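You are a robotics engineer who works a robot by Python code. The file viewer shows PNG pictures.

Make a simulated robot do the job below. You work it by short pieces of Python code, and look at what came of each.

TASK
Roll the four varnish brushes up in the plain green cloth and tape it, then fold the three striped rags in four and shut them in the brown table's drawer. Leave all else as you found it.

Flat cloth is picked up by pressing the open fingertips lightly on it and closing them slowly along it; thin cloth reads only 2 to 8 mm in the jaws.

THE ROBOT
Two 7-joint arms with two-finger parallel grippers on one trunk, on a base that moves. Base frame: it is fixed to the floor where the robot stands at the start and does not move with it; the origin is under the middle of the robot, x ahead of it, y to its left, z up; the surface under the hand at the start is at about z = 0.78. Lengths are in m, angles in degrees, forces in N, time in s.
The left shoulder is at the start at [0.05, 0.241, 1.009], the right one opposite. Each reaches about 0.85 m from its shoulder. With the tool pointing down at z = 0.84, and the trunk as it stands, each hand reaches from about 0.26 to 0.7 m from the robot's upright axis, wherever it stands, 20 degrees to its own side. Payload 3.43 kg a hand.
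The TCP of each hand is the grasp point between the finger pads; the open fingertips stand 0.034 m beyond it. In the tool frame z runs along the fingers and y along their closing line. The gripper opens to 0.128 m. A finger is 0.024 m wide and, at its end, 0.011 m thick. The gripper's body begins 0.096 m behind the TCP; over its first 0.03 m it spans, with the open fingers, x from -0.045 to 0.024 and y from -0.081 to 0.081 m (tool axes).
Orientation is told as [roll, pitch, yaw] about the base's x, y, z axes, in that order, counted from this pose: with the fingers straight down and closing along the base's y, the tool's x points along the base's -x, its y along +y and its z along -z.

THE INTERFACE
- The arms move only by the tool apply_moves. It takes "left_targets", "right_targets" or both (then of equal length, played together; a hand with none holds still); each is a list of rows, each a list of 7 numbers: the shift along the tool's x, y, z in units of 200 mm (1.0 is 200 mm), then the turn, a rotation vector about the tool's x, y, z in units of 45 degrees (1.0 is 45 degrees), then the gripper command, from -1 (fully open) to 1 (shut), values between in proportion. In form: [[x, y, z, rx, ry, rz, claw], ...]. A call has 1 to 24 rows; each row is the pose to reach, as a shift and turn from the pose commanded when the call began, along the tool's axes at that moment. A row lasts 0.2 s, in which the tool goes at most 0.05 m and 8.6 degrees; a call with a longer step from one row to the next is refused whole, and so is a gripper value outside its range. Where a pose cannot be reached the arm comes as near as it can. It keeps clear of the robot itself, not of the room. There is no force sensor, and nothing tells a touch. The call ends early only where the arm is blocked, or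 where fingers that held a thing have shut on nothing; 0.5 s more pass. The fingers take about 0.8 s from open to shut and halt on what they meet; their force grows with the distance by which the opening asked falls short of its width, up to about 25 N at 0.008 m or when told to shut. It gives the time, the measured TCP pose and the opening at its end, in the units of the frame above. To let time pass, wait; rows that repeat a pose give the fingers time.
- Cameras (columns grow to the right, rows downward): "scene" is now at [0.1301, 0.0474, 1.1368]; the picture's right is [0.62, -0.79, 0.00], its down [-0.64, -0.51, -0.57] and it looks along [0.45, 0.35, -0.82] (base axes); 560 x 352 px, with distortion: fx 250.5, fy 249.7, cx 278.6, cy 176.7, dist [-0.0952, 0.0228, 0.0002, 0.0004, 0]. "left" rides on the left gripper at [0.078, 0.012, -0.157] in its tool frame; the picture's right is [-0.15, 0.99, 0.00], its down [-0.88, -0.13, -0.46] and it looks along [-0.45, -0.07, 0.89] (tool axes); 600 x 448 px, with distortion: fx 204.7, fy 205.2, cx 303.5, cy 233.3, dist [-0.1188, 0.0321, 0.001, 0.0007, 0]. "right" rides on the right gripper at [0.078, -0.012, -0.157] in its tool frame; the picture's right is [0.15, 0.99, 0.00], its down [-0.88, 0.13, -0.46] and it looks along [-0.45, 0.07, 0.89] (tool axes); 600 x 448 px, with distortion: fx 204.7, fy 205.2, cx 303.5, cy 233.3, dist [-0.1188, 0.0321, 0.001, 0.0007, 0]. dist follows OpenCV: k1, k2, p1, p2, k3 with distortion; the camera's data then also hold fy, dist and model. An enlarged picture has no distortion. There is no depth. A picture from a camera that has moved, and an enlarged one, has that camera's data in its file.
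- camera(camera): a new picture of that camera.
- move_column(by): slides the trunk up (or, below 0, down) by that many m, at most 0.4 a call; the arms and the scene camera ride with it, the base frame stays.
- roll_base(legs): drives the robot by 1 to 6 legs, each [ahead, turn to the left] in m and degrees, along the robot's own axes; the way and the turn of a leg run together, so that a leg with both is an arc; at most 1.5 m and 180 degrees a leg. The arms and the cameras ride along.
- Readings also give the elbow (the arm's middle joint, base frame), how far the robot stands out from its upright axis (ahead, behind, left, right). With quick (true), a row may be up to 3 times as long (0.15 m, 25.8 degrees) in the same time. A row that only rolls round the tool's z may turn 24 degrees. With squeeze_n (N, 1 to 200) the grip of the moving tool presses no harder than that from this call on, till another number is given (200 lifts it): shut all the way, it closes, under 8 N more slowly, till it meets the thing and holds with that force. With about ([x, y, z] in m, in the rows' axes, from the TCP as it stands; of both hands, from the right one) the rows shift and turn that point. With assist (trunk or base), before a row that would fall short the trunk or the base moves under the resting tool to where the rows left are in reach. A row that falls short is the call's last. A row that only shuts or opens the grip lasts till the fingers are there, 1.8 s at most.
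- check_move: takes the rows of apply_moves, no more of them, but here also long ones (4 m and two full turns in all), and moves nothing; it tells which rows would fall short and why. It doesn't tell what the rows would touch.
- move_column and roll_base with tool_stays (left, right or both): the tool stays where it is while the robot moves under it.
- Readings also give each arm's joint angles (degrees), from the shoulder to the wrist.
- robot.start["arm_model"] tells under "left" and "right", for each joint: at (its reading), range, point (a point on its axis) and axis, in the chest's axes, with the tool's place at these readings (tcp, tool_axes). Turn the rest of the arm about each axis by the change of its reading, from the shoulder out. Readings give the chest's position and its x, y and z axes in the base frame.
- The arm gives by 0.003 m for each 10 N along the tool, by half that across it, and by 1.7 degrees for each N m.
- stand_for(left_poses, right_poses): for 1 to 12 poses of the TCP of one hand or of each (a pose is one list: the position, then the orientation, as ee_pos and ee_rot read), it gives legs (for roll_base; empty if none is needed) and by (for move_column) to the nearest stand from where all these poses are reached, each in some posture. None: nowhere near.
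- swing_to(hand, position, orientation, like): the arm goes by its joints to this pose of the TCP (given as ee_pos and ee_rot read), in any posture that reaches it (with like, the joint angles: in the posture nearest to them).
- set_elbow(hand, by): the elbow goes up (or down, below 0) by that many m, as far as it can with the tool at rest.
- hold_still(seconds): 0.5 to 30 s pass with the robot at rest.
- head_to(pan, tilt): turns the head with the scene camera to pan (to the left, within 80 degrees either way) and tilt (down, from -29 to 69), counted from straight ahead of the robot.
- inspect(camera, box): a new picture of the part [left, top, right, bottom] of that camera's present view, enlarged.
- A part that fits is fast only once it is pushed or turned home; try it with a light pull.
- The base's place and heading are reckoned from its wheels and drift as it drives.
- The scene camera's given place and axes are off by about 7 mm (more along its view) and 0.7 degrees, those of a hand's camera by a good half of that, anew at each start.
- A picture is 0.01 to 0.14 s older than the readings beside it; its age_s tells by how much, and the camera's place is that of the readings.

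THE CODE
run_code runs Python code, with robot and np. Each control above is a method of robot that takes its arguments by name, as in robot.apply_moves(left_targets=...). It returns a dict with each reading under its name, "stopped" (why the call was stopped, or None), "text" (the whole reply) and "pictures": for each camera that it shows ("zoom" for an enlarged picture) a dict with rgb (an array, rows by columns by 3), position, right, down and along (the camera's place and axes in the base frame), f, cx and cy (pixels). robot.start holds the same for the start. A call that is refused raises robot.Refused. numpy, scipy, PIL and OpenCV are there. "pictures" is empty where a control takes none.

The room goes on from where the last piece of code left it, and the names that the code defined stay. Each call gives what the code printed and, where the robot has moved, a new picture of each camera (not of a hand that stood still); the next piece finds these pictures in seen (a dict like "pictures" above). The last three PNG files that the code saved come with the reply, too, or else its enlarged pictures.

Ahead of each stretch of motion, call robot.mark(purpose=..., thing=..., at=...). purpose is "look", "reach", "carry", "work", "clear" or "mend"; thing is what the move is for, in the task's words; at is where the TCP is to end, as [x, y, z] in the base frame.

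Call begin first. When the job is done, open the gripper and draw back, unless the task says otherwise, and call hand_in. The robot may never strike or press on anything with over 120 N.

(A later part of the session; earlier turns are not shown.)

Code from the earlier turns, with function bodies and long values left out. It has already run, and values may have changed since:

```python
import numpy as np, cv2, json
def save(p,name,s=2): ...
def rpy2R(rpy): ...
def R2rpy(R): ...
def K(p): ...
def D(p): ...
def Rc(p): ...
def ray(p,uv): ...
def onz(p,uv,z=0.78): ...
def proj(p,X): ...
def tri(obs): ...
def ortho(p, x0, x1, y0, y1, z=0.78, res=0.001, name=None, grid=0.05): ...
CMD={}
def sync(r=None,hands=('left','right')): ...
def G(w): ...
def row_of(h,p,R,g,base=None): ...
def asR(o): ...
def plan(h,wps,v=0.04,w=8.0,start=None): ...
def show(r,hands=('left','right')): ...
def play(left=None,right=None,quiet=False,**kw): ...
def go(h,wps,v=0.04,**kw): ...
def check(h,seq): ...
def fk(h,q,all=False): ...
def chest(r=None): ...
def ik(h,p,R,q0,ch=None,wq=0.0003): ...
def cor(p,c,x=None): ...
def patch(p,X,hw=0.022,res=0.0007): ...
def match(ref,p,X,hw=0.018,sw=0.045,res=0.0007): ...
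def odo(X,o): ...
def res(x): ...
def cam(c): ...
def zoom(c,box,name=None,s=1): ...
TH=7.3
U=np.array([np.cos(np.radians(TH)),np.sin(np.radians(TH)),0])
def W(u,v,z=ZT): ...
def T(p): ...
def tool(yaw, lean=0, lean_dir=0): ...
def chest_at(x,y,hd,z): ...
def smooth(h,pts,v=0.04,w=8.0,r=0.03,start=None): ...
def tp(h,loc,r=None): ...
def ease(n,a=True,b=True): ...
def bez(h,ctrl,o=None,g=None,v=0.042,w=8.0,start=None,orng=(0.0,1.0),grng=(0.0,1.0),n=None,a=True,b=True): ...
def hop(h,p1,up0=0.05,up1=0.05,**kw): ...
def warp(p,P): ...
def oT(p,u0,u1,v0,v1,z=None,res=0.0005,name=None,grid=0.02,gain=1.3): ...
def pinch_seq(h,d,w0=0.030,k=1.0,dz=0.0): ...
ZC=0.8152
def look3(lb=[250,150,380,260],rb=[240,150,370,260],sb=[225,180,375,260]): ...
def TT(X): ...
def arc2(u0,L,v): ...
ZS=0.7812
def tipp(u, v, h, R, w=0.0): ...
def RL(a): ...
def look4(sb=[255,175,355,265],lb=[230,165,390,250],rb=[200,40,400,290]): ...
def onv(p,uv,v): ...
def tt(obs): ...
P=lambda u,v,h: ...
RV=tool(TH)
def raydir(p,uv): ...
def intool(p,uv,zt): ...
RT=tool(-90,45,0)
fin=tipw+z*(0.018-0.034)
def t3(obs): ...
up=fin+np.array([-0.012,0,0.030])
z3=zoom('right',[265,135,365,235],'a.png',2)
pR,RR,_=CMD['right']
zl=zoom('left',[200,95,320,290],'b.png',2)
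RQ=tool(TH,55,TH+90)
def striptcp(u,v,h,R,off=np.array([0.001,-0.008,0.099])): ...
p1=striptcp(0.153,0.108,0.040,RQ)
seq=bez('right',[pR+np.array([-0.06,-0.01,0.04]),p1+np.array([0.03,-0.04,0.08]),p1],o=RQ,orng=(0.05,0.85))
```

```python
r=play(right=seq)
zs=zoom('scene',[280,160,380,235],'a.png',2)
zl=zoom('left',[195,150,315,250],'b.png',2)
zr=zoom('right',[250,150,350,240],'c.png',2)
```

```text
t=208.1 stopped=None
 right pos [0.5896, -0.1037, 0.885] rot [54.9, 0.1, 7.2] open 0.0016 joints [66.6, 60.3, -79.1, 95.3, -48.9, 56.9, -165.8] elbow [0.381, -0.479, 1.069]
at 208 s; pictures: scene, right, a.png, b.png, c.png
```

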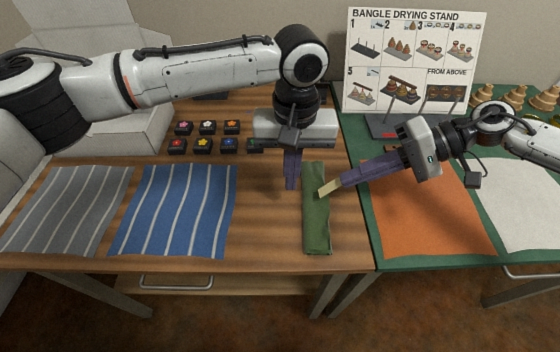

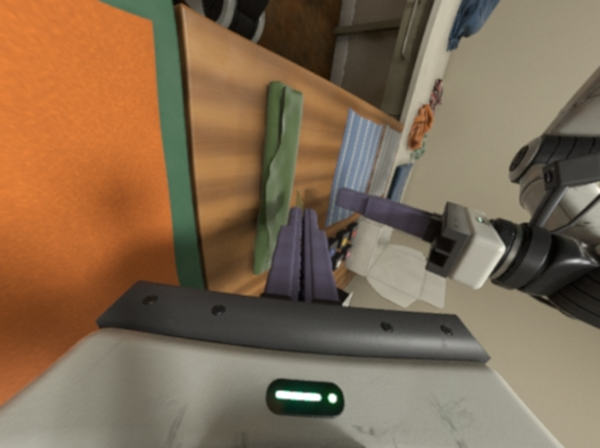

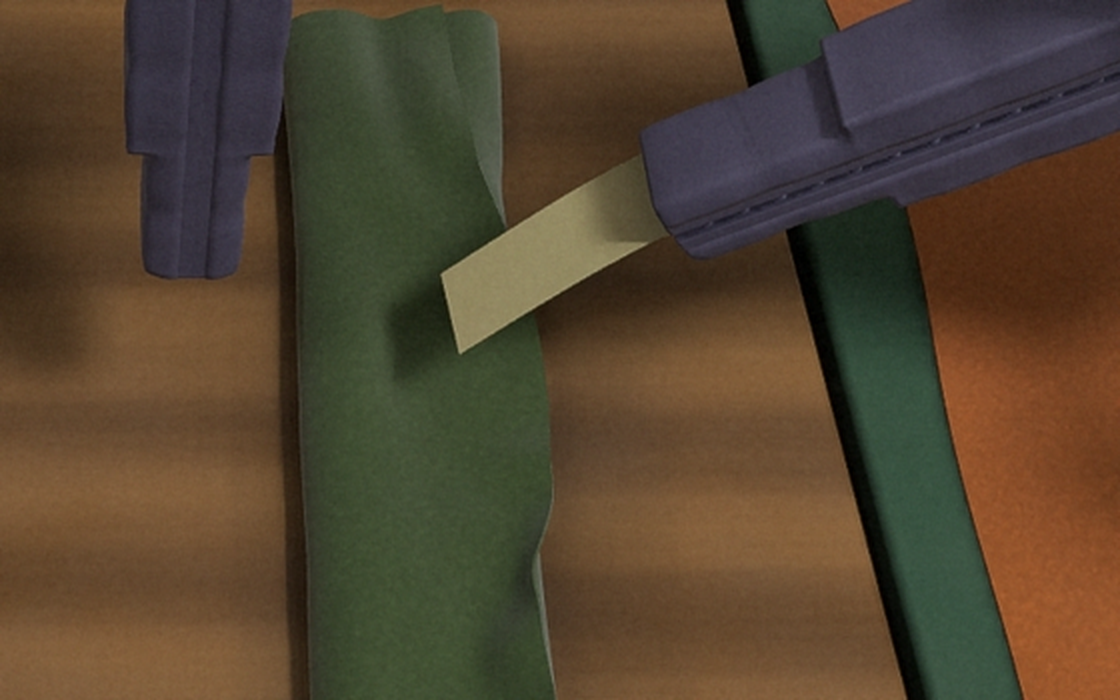

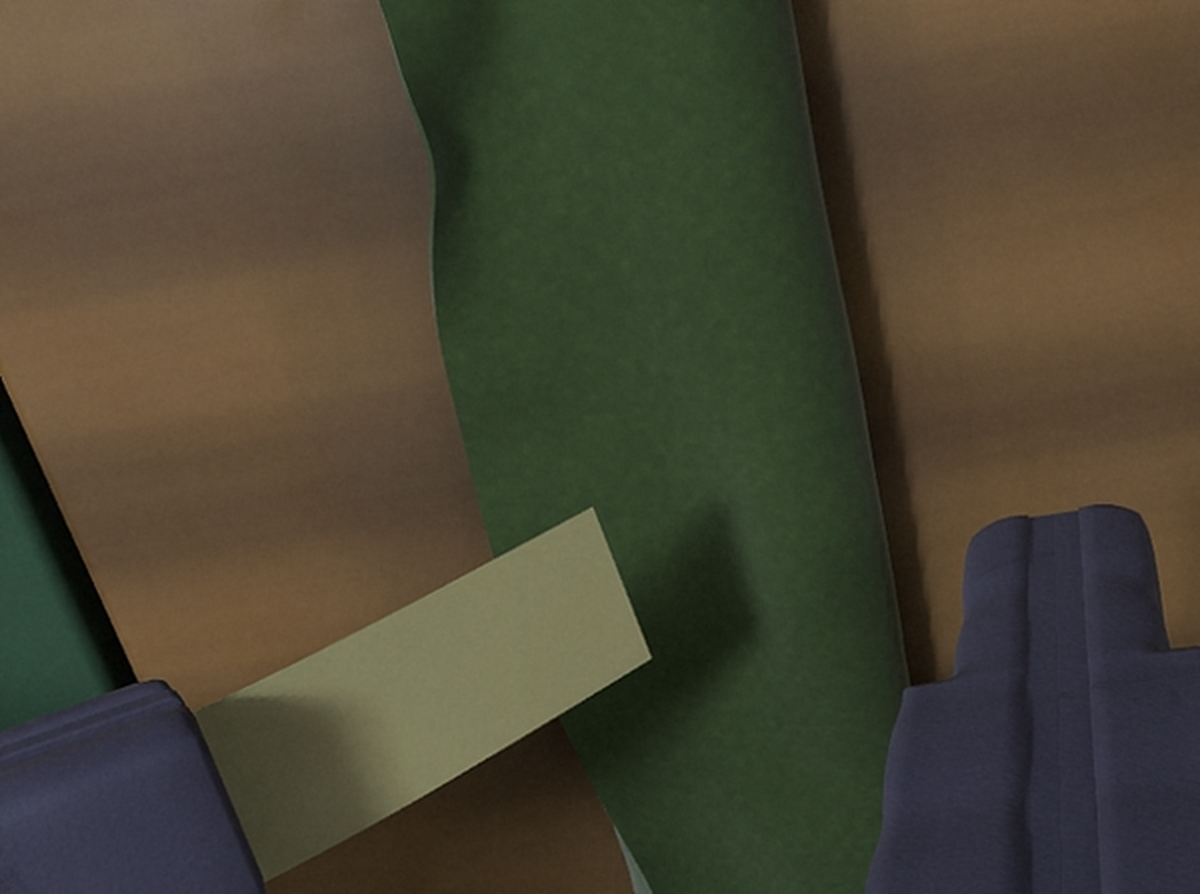

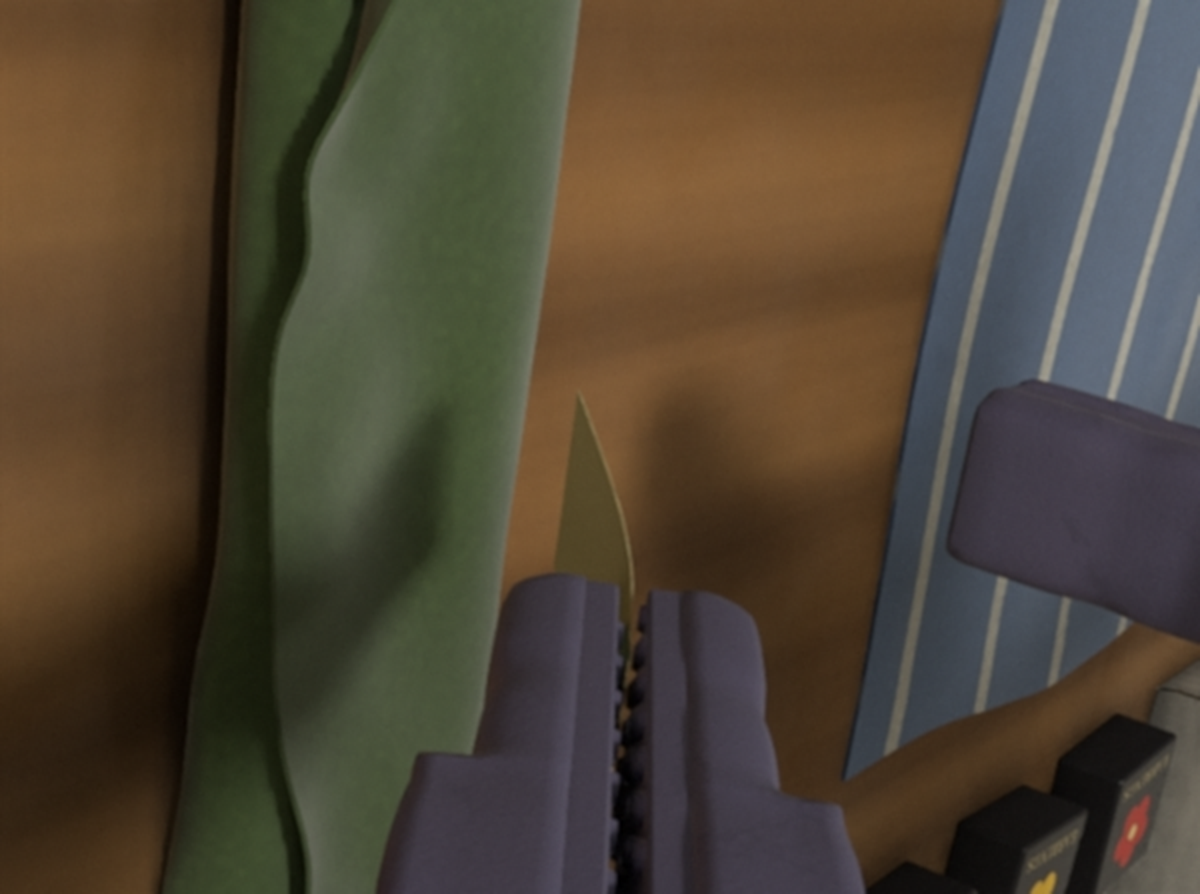

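```python
print('tip near',tt([(zl,(297,253.5)),(zr,(289.5,197)),(zs,(230,176.5))]),tt([(zl,(297,253.5)),(zr,(289.5,197))]))
print('tip far',tt([(zl,(326,329)),(zs,(220.5,137))]))
# flap edge: intersect rays from left with the curve in right
edge_r=np.array([(154,90),(153,125),(139,172),(135,220),(136,300),(140,370),(153,430)],float)
from scipy.interpolate import interp1d
fr=interp1d(edge_r[:,1],edge_r[:,0])
for uv in [(217,85),(217,150),(232,222),(247,276),(283,362)]:
    best=None
    for h in np.arange(0.0,0.04,0.0002):
        X=onz(zl,uv,ZS+h); q=proj(zr,X)
        if 90<=q[1]<=430:
            e=abs(fr(q[1])-q[0])
            if best is None or e<best[0]: best=(e,X)
    print(uv,np.round(best[0],1),np.round(TT(best[1]),1))
print('right wall foot',[np.round(TT(onz(zr,uv,ZS+0.004)),1) for uv in [(116,100),(111,220),(104,300),(90,400)]])
print('left top',[np.round(TT(onz(zl,uv,ZS+0.008)),1) for uv in [(410,100),(432,210),(452,340)]])
```

```text
tip near [139.7 101.7  44.2] [140.4 102.9  44. ]
tip far [170.  100.6  31.6]
Traceback (most recent call last):
  File "code95", line 11, in <module>
    if 90<=q[1]<=430:
           ~^^^
IndexError: index 1 is out of bounds for axis 0 with size 1
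at 208 s; pictures: none, as the robot has not moved
```

```python
for uv in [(217,85),(217,150),(232,222),(247,276),(283,362)]:
    best=None
    for h in np.arange(0.0,0.04,0.0002):
        X=onz(zl,uv,ZS+h); q=np.ravel(proj(zr,X))
        if 90<=q[1]<=430:
            e=abs(fr(q[1])-q[0])
            if best is None or e<best[0]: best=(e,X)
    print(uv,np.round(best[0],1),np.round(TT(best[1]),1))
print('right wall foot',[np.round(TT(onz(zr,uv,ZS+0.003)),1) for uv in [(116,100),(111,220),(104,300),(90,400)]])
print('left top',[np.round(TT(onz(zl,uv,ZS+0.008)),1) for uv in [(410,100),(432,210),(452,340)]])
print('far tip at h44',TT(onz(zl,(326,329),ZS+0.044)))
```

```text
Traceback (most recent call last):
  File "code96", line 8, in <module>
    print(uv,np.round(best[0],1),np.round(TT(best[1]),1))
                      ~~~~^^^
TypeError: 'NoneType' object is not subscriptable
at 208 s; pictures: none, as the robot has not moved
```

```python
for uv in [(217,85),(217,150),(232,222),(247,276),(283,362)]:
    best=None
    for h in np.arange(0.0,0.04,0.0002):
        X=onz(zl,uv,ZS+h); q=np.ravel(proj(zr,X))
        if 90<=q[1]<=430:
            e=abs(fr(q[1])-q[0])
            if best is None or e<best[0]: best=(e,X)
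    if best: print(uv,np.round(best[0],1),np.round(TT(best[1]),1))
print('right wall foot',[np.round(TT(onz(zr,uv,ZS+0.003)),1) for uv in [(116,100),(111,220),(104,300),(90,400)]])
print('left top',[np.round(TT(onz(zl,uv,ZS+0.008)),1) for uv in [(410,100),(432,210),(452,340)]])
print('far tip at h44',TT(onz(zl,(326,329),ZS+0.044)))
```

```text
(232, 222) 0.0 [136.4  77.3  16.8]
(247, 276) 0.0 [154.   76.8  17. ]
(283, 362) 0.0 [184.9  79.8  17.6]
right wall foot [array([123.5,  82.1,   3. ]), array([154. ,  82.1,   3. ]), array([176.1,  80.8,   3. ]), array([205.3,  77. ,   3. ])]
left top [array([110.8, 137.5,   8. ]), array([144.7, 137.3,   8. ]), array([190.1, 135. ,   8. ])]
far tip at h44 [164.6 104.9  44. ]
at 208 s; pictures: none, as the robot has not moved
```

```python
def ftcp(u,v,h,R): return W(u,v,ZS+h)-0.034*R[:,2]
uR=T(CMD['right'][0])[0]
sR=bez('right',[ftcp(uR,0.066,0.060,RQ),ftcp(uR,0.062,0.046,RQ),ftcp(uR,0.0515,0.030,RQ)],n=7)
pl=W(0.1525,0.098,ZC+0.0125)
sL=bez('left',[W(0.1525,0.105,ZC+0.075),W(0.1525,0.098,ZC+0.06),W(0.1525,0.098,ZC+0.03),pl],n=11)
sR=sR+[sR[-1]]*(len(sL)-len(sR))
robot.mark(purpose='work',thing='tape',at=[float(x) for x in pl])
r=play(left=sL,right=sR)
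print('left z cmd',pl[2])
zs=zoom('scene',[280,160,380,235],'a.png',2)
zl=zoom('left',[240,160,350,250],'b.png',2)
zr=zoom('right',[260,160,350,240],'c.png',2)
```

```text
t=210.7 stopped=None
 left pos [0.5782, -0.0391, 0.8295] rot [0.2, -0.3, 7.0] open 0.0000 joints [83.2, -5.8, -93.7, 67.2, 84.6, -84.8, 73.3] elbow [0.439, 0.225, 1.095]
 right pos [0.5904, -0.1116, 0.8308] rot [54.9, 0.1, 7.1] open 0.0016 joints [57.9, 58.0, -75.9, 90.2, -50.4, 56.3, -172.4] elbow [0.377, -0.472, 1.041]
left z cmd 0.8277
at 211 s; pictures: scene, right, left, a.png, b.png, c.png
```

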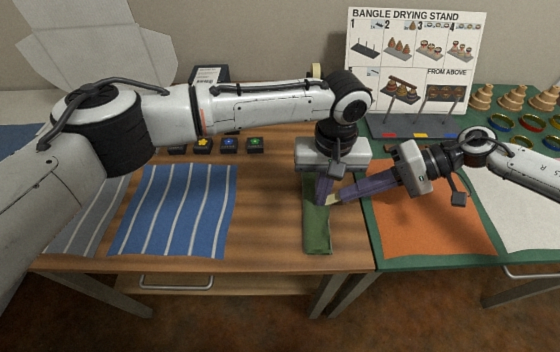

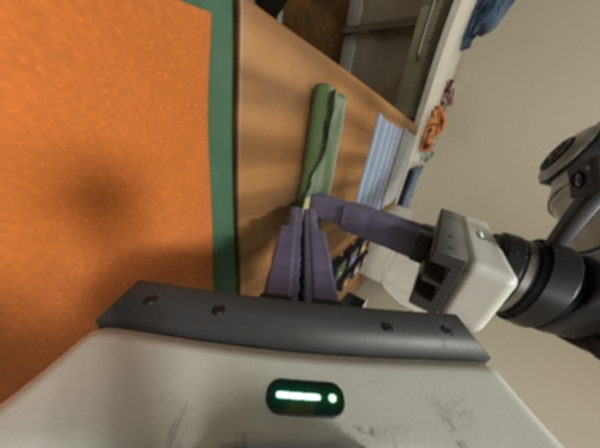

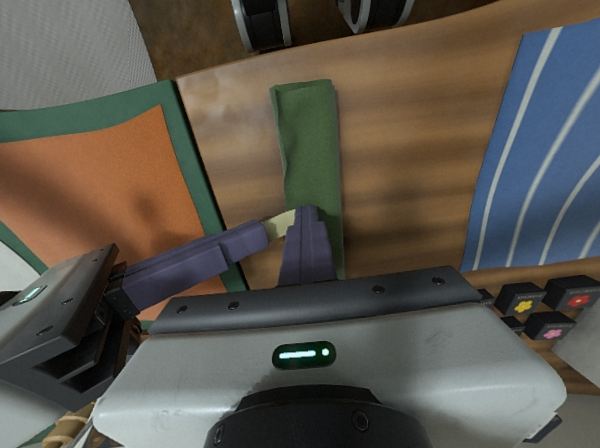

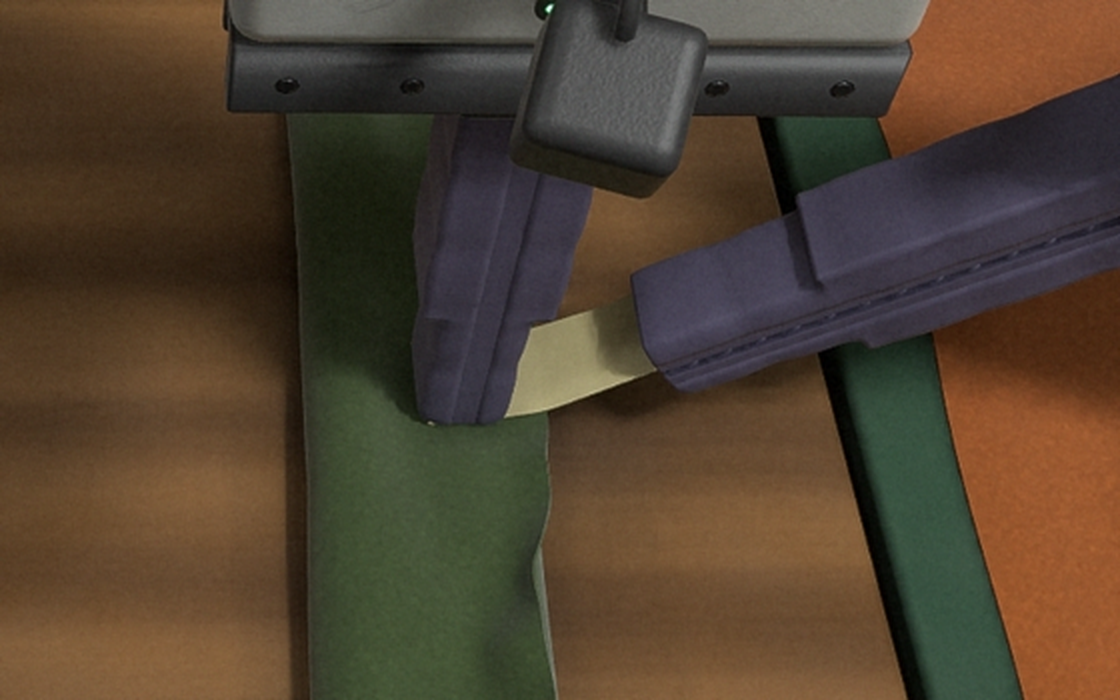

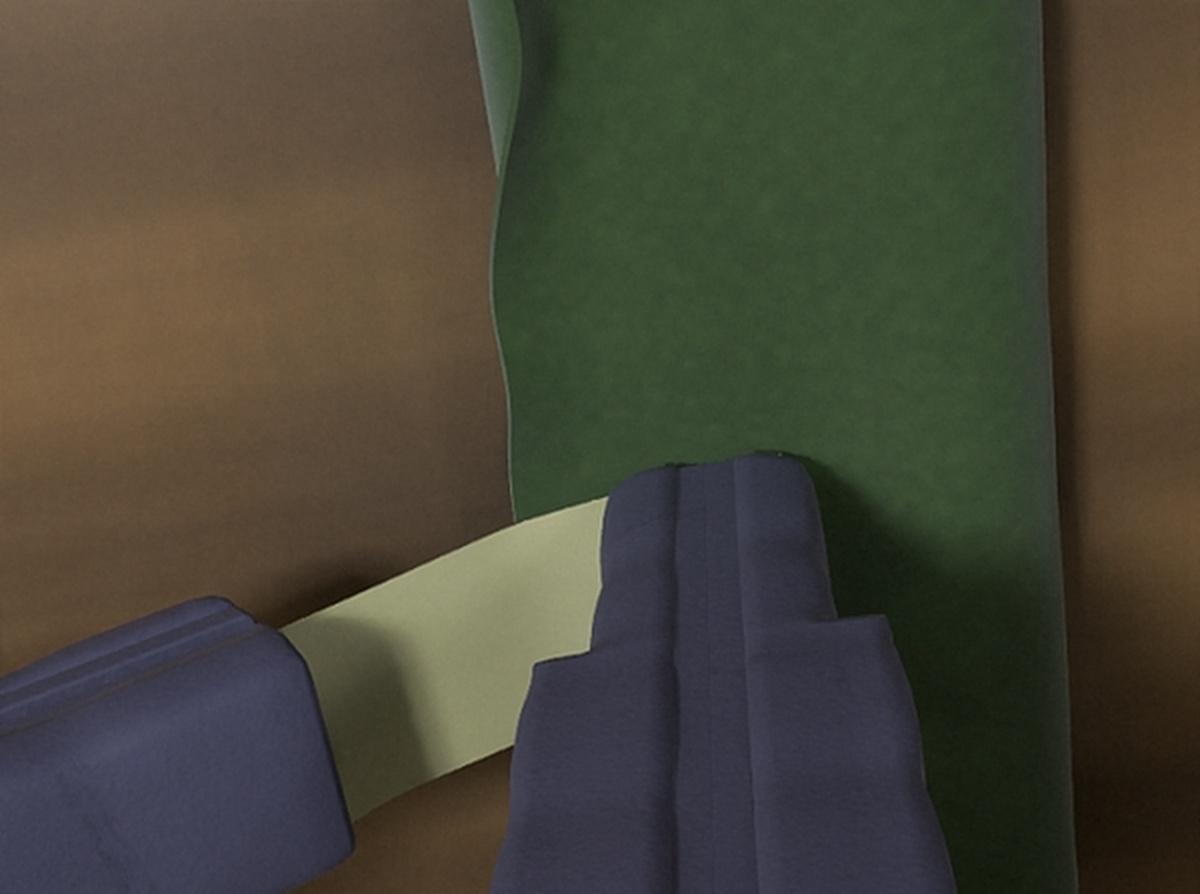

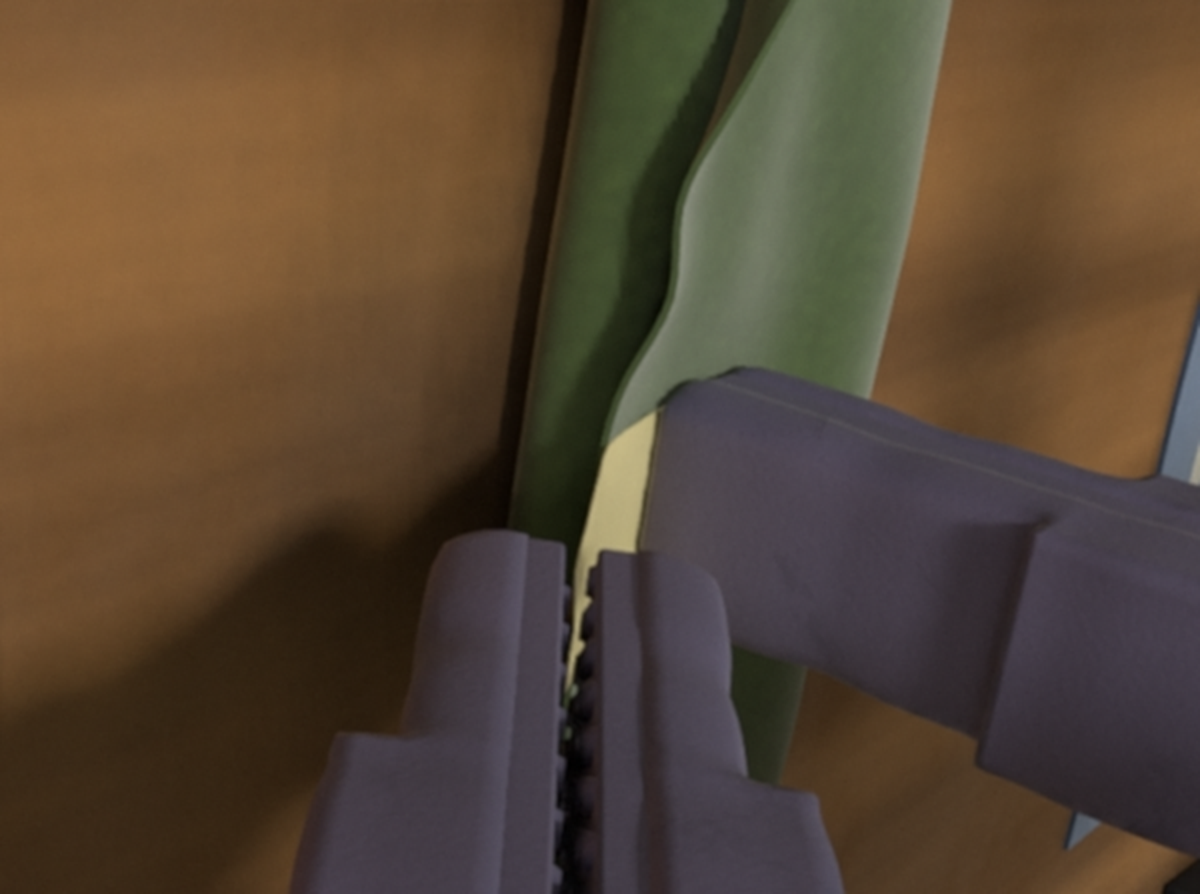

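```python
pR=CMD['right'][0]
pb=pR-0.035*RQ[:,2]
robot.mark(purpose='clear',thing='tape',at=[float(x) for x in pb])
seq=[(pR,RQ,G(0.016))]*3+bez('right',[pb],g=G(0.016),n=4,start=[pR,RQ,G(0.016)])
r=play(right=seq)
zs=zoom('scene',[280,160,380,235],'a.png',2)
zl=zoom('left',[240,160,350,250],'b.png',2)
zr=zoom('right',[260,160,350,240],'c.png',2)
```

```text
t=213.0 stopped=None
 right pos [0.5939, -0.1398, 0.8512] rot [54.9, 0.0, 7.1] open 0.0166 joints [56.1, 61.0, -70.2, 89.9, -50.5, 61.7, -172.2] elbow [0.365, -0.483, 1.045]
at 213 s; pictures: scene, right, a.png, b.png, c.png
```

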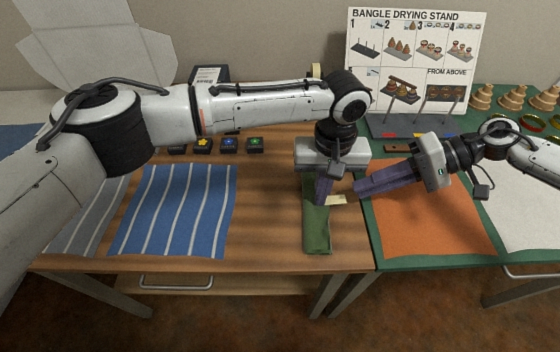

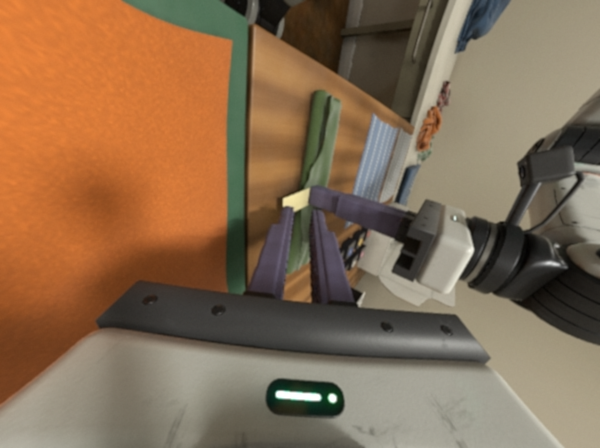

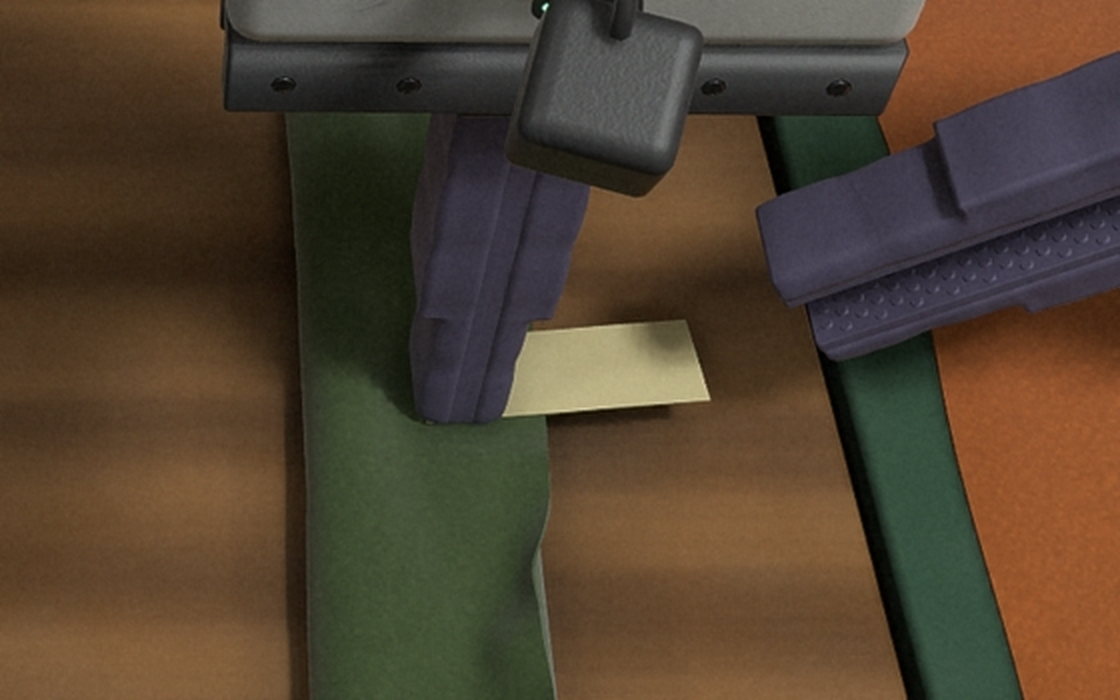

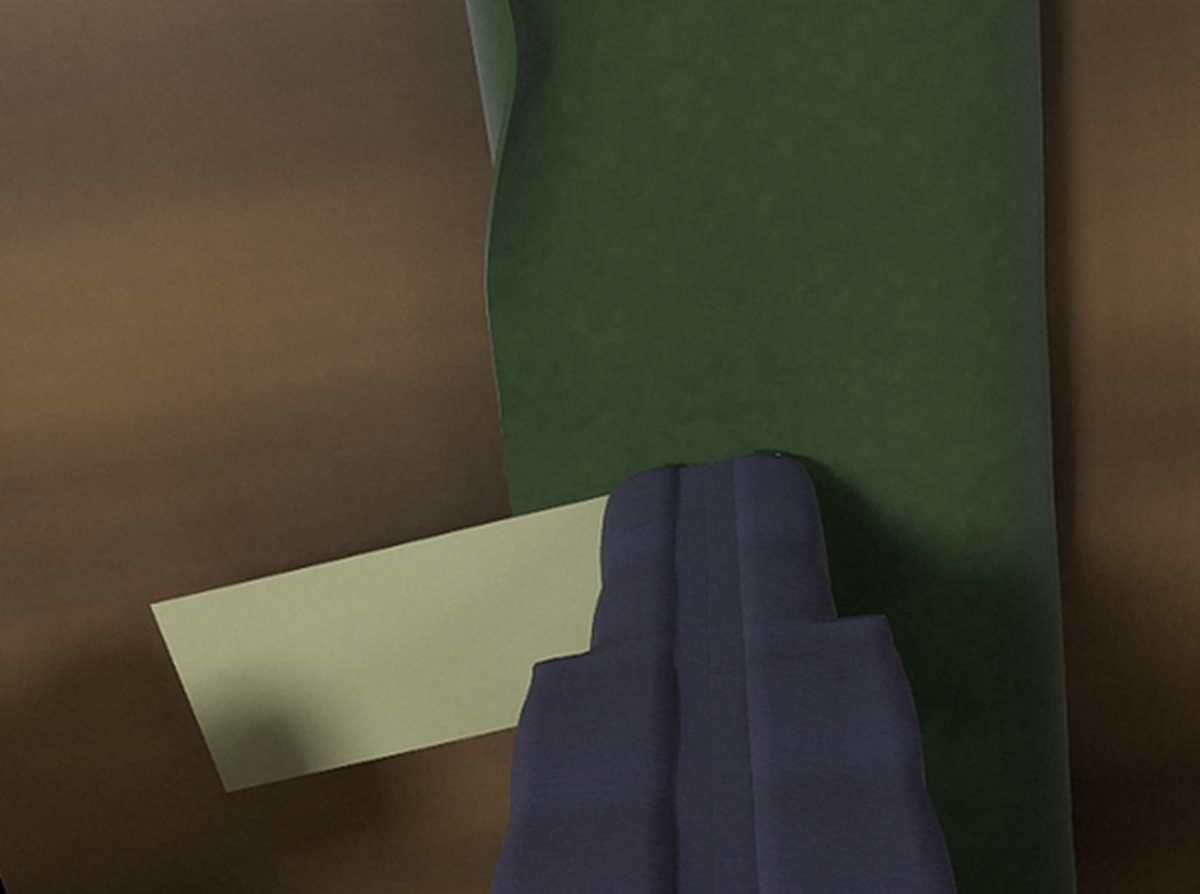

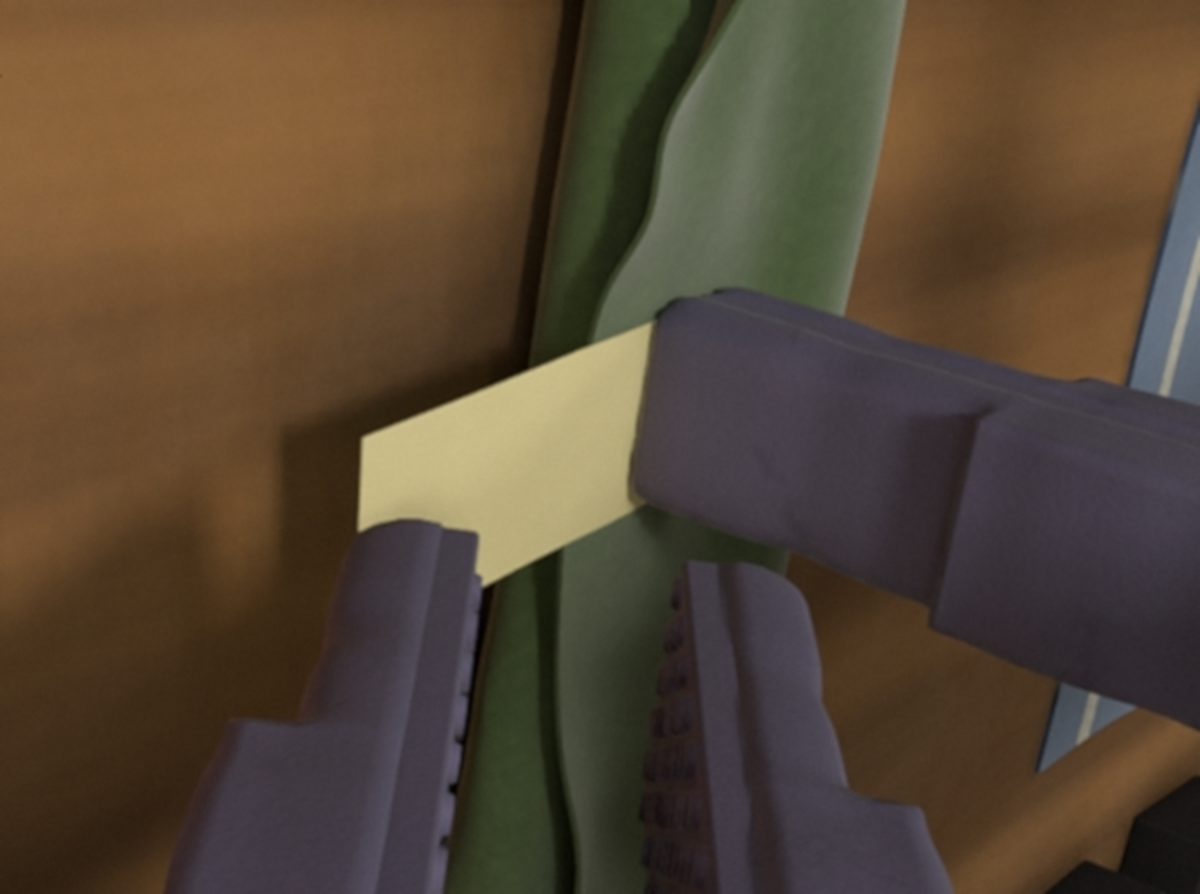

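```python
pg=W(0.190,0.1075,ZC+0.0015)
robot.mark(purpose='reach',thing='roll of brushes',at=[float(x) for x in pg])
ph=W(0.190,0.1075,ZC+0.030)
seq=bez('left',[W(0.1525,0.098,ZC+0.040),W(0.185,0.1075,ZC+0.045),ph],g=G(0.074),n=7,grng=(0.2,0.75))
r=play(left=seq)
zs=zoom('scene',[280,160,380,235],'a.png',2)
zl=zoom('left',[240,140,370,250],'b.png',2)
zr=zoom('right',[260,160,350,240],'c.png',2)
```

```text
t=214.9 stopped=None
 left pos [0.6141, -0.0246, 0.8439] rot [0.3, -0.1, 7.2] open 0.0743 joints [84.2, -7.0, -91.6, 58.3, 85.4, -86.4, 65.5] elbow [0.44, 0.218, 1.101]
at 215 s; pictures: scene, left, a.png, b.png, c.png
```

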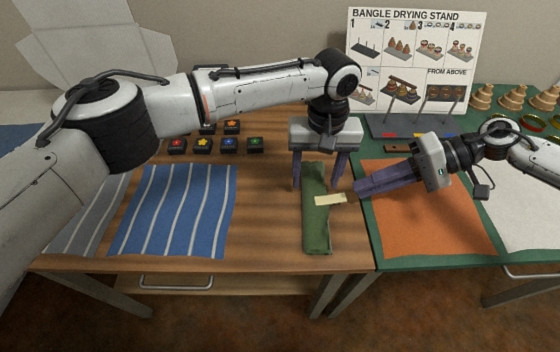

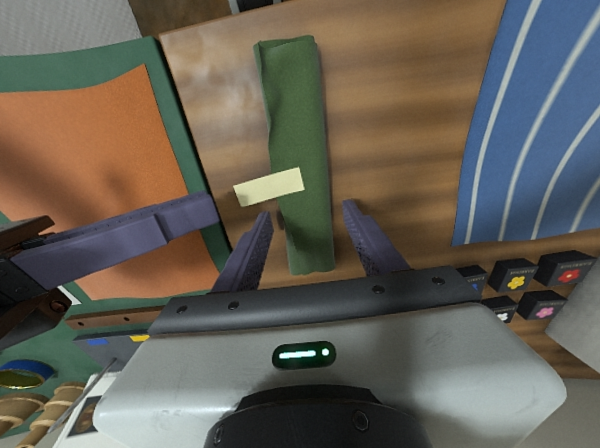

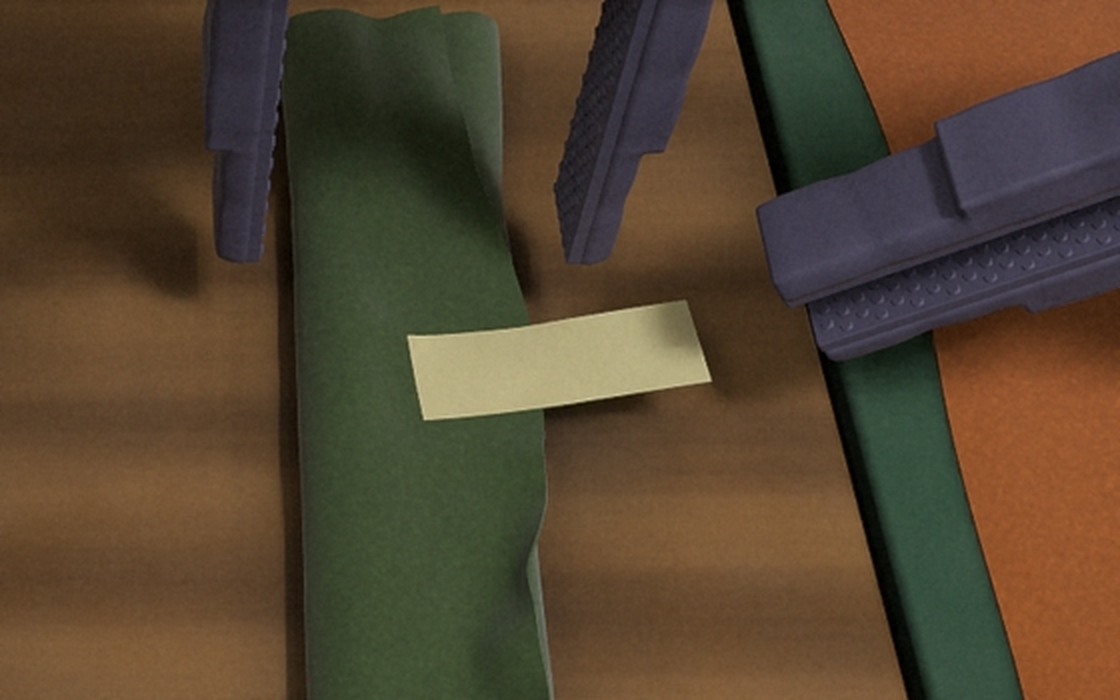

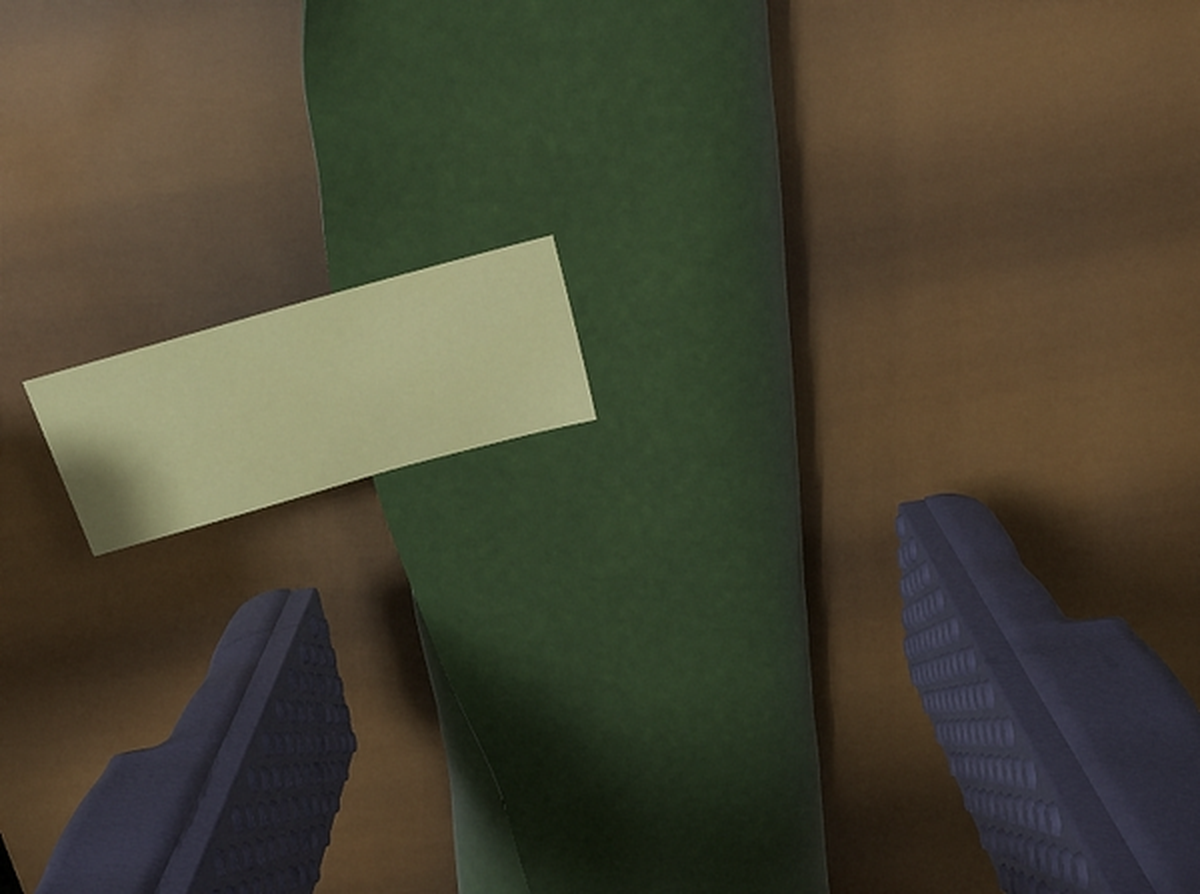

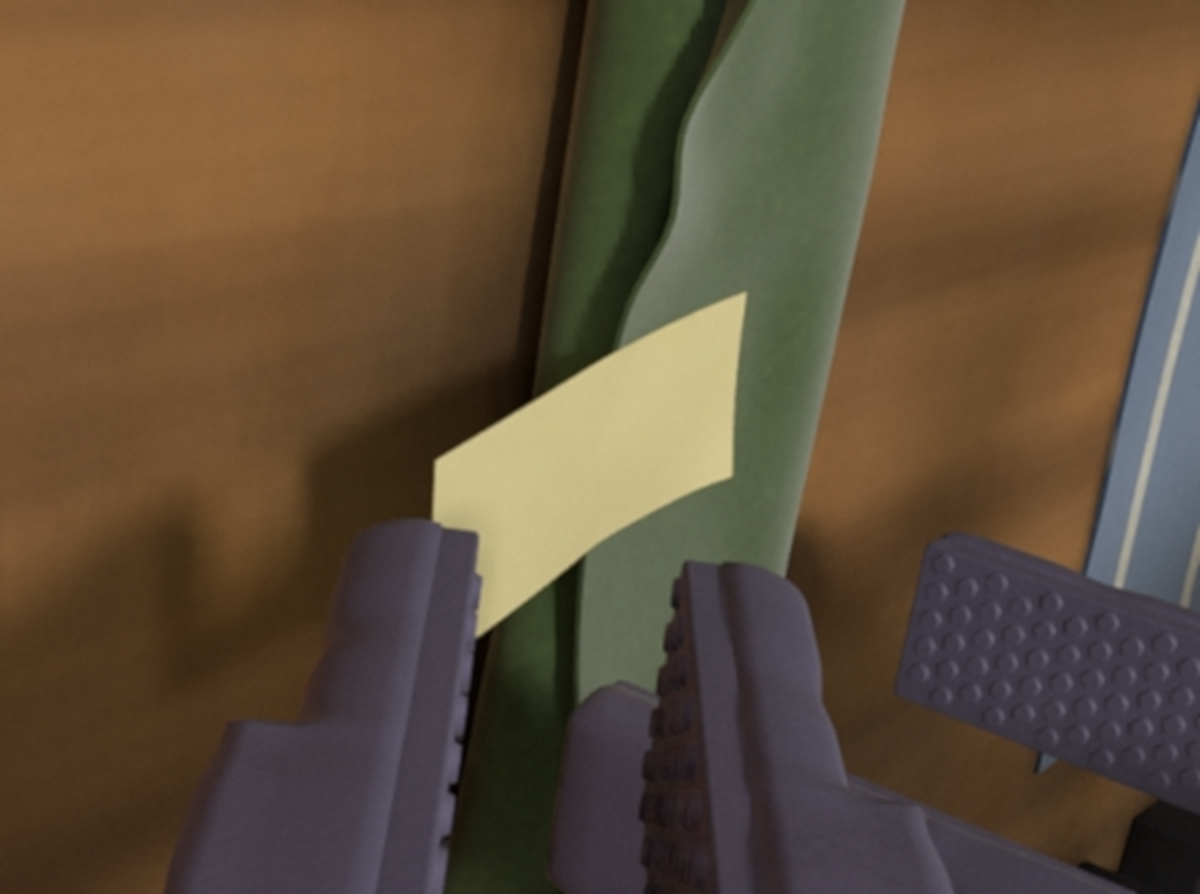

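```python
seq=bez('left',[pg],n=4)
r=play(left=seq,quiet=True)
r=play(left=[(pg,RV,1.0)],squeeze_n=6)
print(robot.start['arm_model']['right'].keys() if isinstance(robot.start['arm_model']['right'],dict) else '')
zs=zoom('scene',[280,150,380,260],'a.png',2)
zl=zoom('left',[240,140,370,250],'b.png',2)
zr=zoom('right',[260,160,350,240],'c.png',2)
```

```text
t=219.0 stopped=None
 left pos [0.6138, -0.0245, 0.8157] rot [0.3, -0.2, 7.1] open 0.0414 joints [82.2, -7.5, -94.3, 56.9, 85.0, -83.3, 65.0] elbow [0.438, 0.215, 1.09]
dict_keys(['at', 'range', 'point', 'axis', 'slides', 'tcp', 'tool_axes'])
at 219 s; pictures: scene, left, a.png, b.png, c.png
```

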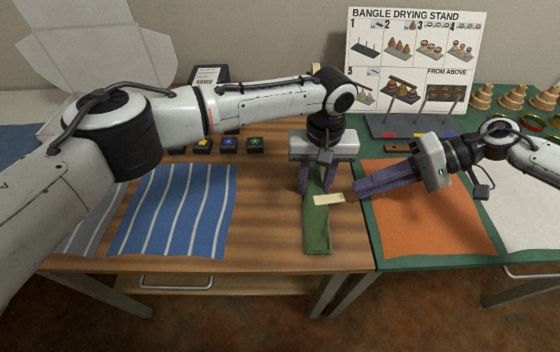

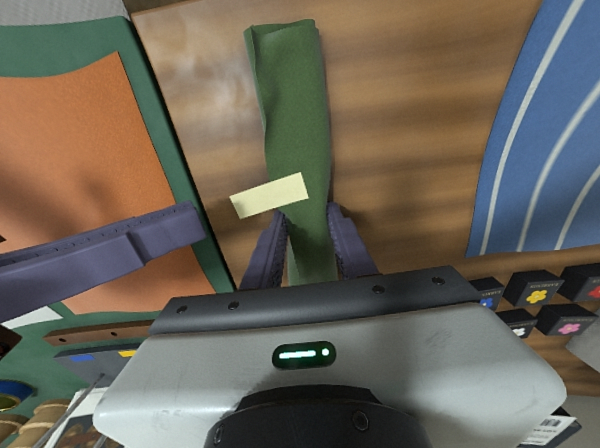

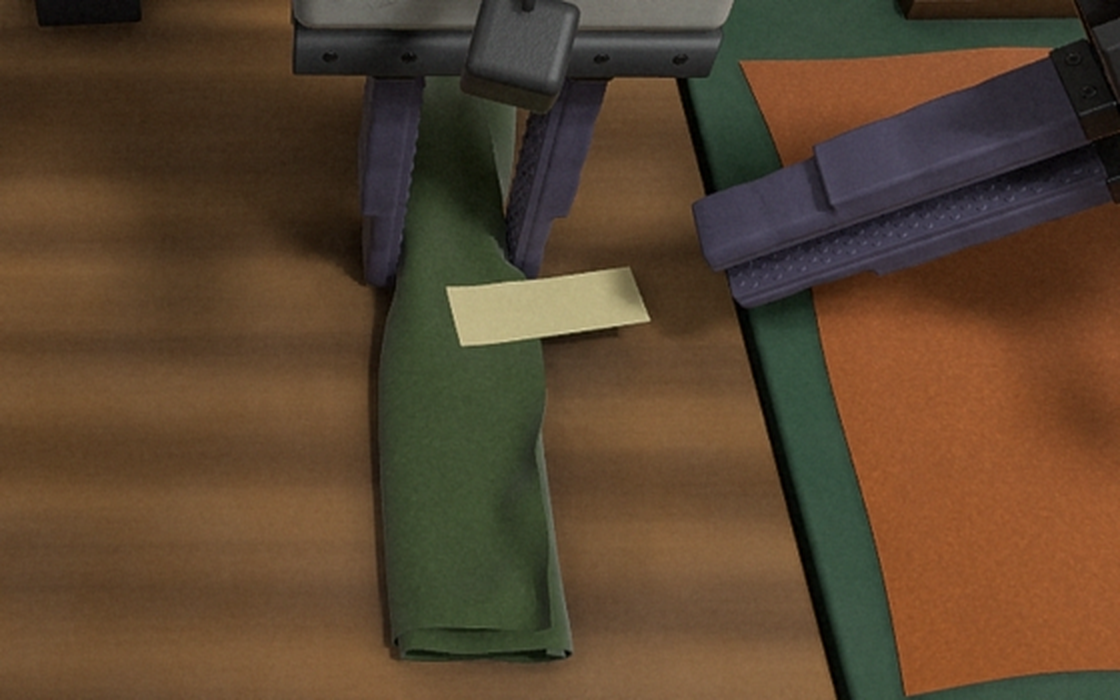

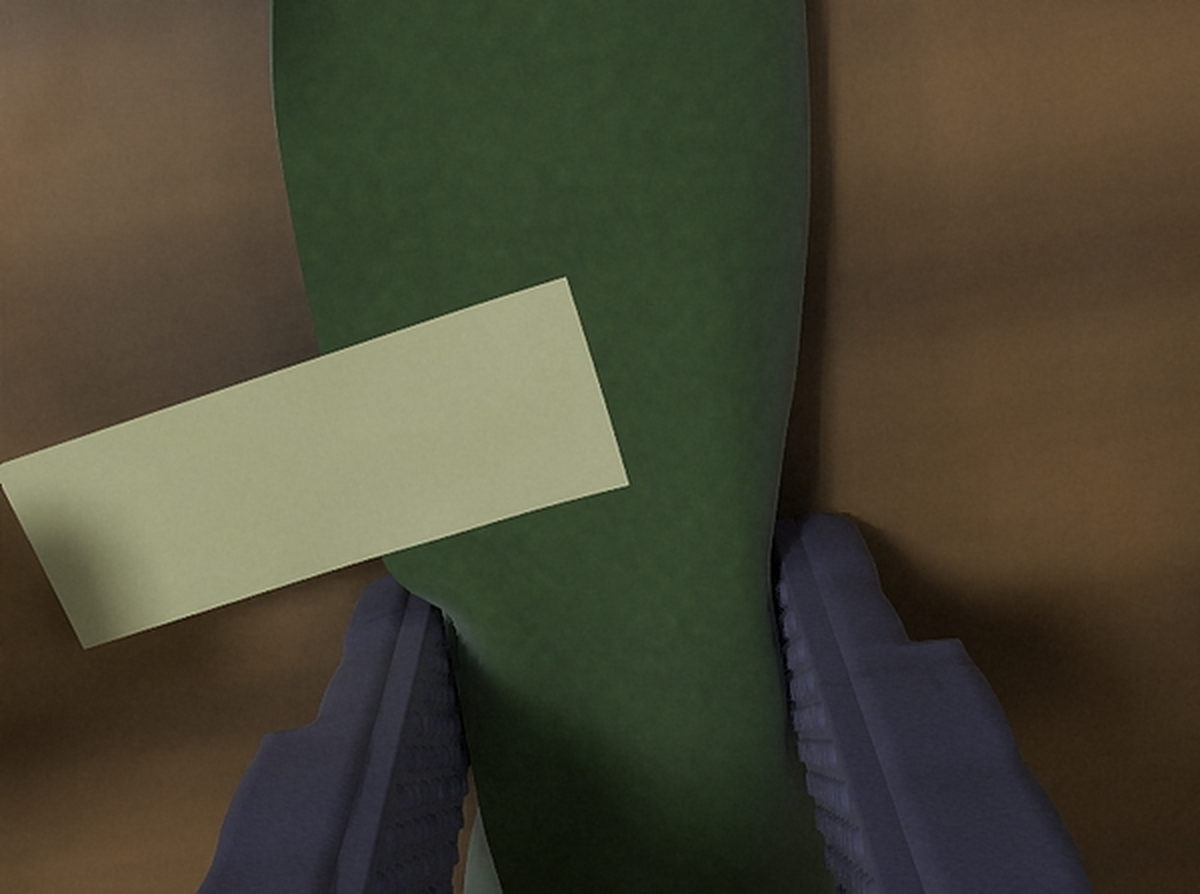

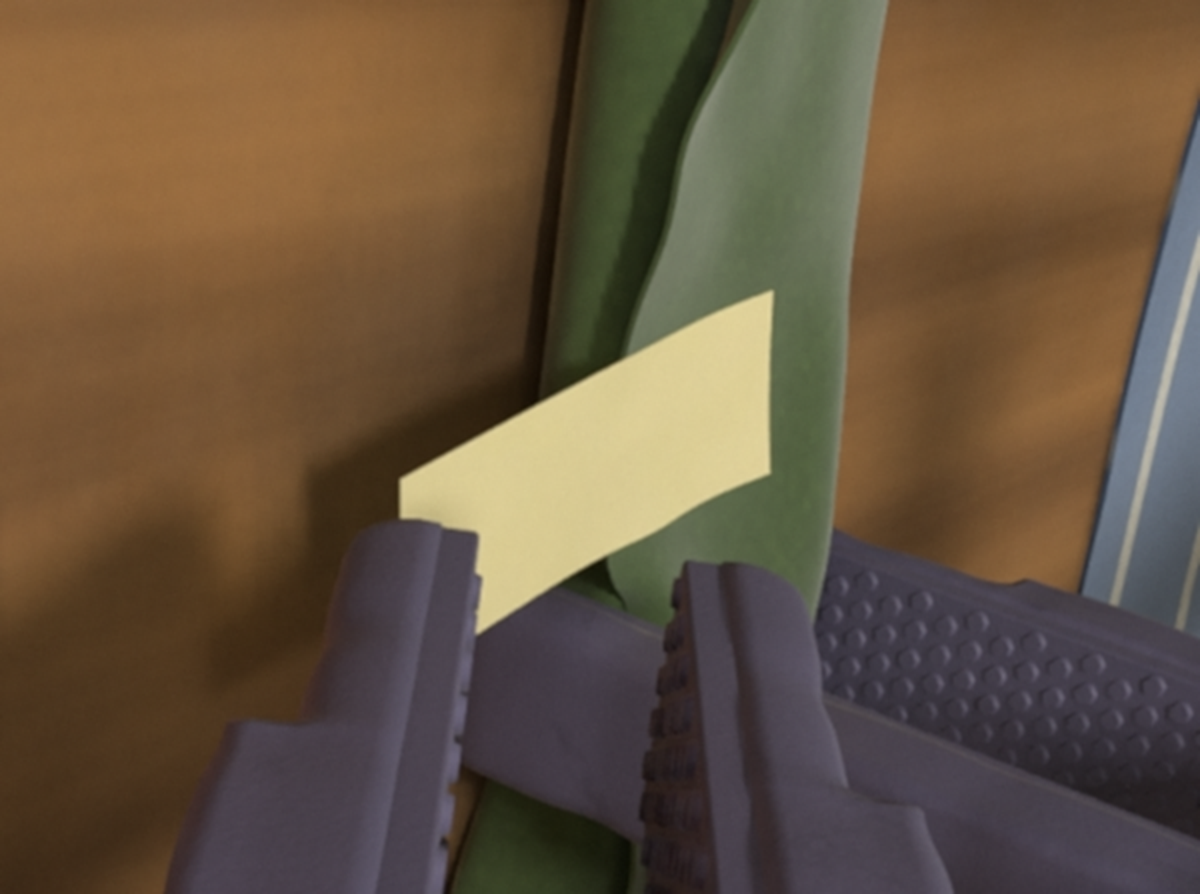

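```python
print(robot.start['arm_model']['right']['range'])
phi=25
RLt=tool(TH,phi,TH-90)   # left hand leaning: fingers point down-right
RRt=tool(TH,90-phi,TH+90)
print(np.round(RLt,3)); print(np.round(RRt,3))
nn=-RLt[:,2]; ss=-RRt[:,2]
print(nn@ss)
org=W(0.0,0.1075,ZS+0.062)
def RF(u,s,n): return org+u*U+s*ss+n*nn
pL=RF(0.190,0,0.034+0.0005)
def rf(s,n,u=0.154): return RF(u,s+0.034,n)
A_=rf(0.048,0.062)
sL=bez('left',[pg+np.array([0,0,0.04]),pL],o=RLt,g=1.0,n=10,orng=(0.35,1.0))
sR=bez('right',[CMD['right'][0]+np.array([0,0,0.09]),A_+0.02*nn+0.03*ss,A_],o=RRt,g=G(0.036),n=10)
for a,b in zip(sL,sR):
    tail=a[0]+a[1]@(RV.T@(W(0.155,0.033,ZS+0.022)-pg)); low=b[0]+b[1]@np.array([0,-0.025,0.034])
    print(np.round(TT(tail)),np.round(TT(low)))
sR2=plan('right',[dict(p=rf(0.037,0.010)),dict(p=rf(-0.008,0.009))],start=list(sR[-1]))
c=check('right',sR+sR2); c=check('left',sL)
```

```text
[[-66.0, 170.0], [-23.0, 147.0], [-147.0, 147.0], [2.0, 144.0], [-164.0, 164.0], [-115.0, 115.0], [-172.0, 172.0]]
[[-0.992 -0.115  0.054]
 [-0.127  0.899 -0.419]
 [ 0.    -0.423 -0.906]]
[[-0.992 -0.054 -0.115]
 [-0.127  0.419  0.899]
 [ 0.     0.906 -0.423]]
-9.454063721046545e-17
[155.  33.  26.] [154.   9.  38.]
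[155.  33.  31.] [154.  10.  50.]
[155.  34.  37.] [154.  13.  65.]
[155.  34.  46.] [154.  17.  82.]
[155.  35.  60.] [154.  24.  99.]
[155.  36.  74.] [154.  34. 114.]
[155.  39.  86.] [154.  48. 125.]
[155.  42.  98.] [154.  63. 128.]
[155.  46. 107.] [154.  74. 122.]
[155.  49. 112.] [154.  80. 116.]
CHECK right every row is in reach
CHECK left every row is in reach
at 219 s; pictures: scene
```

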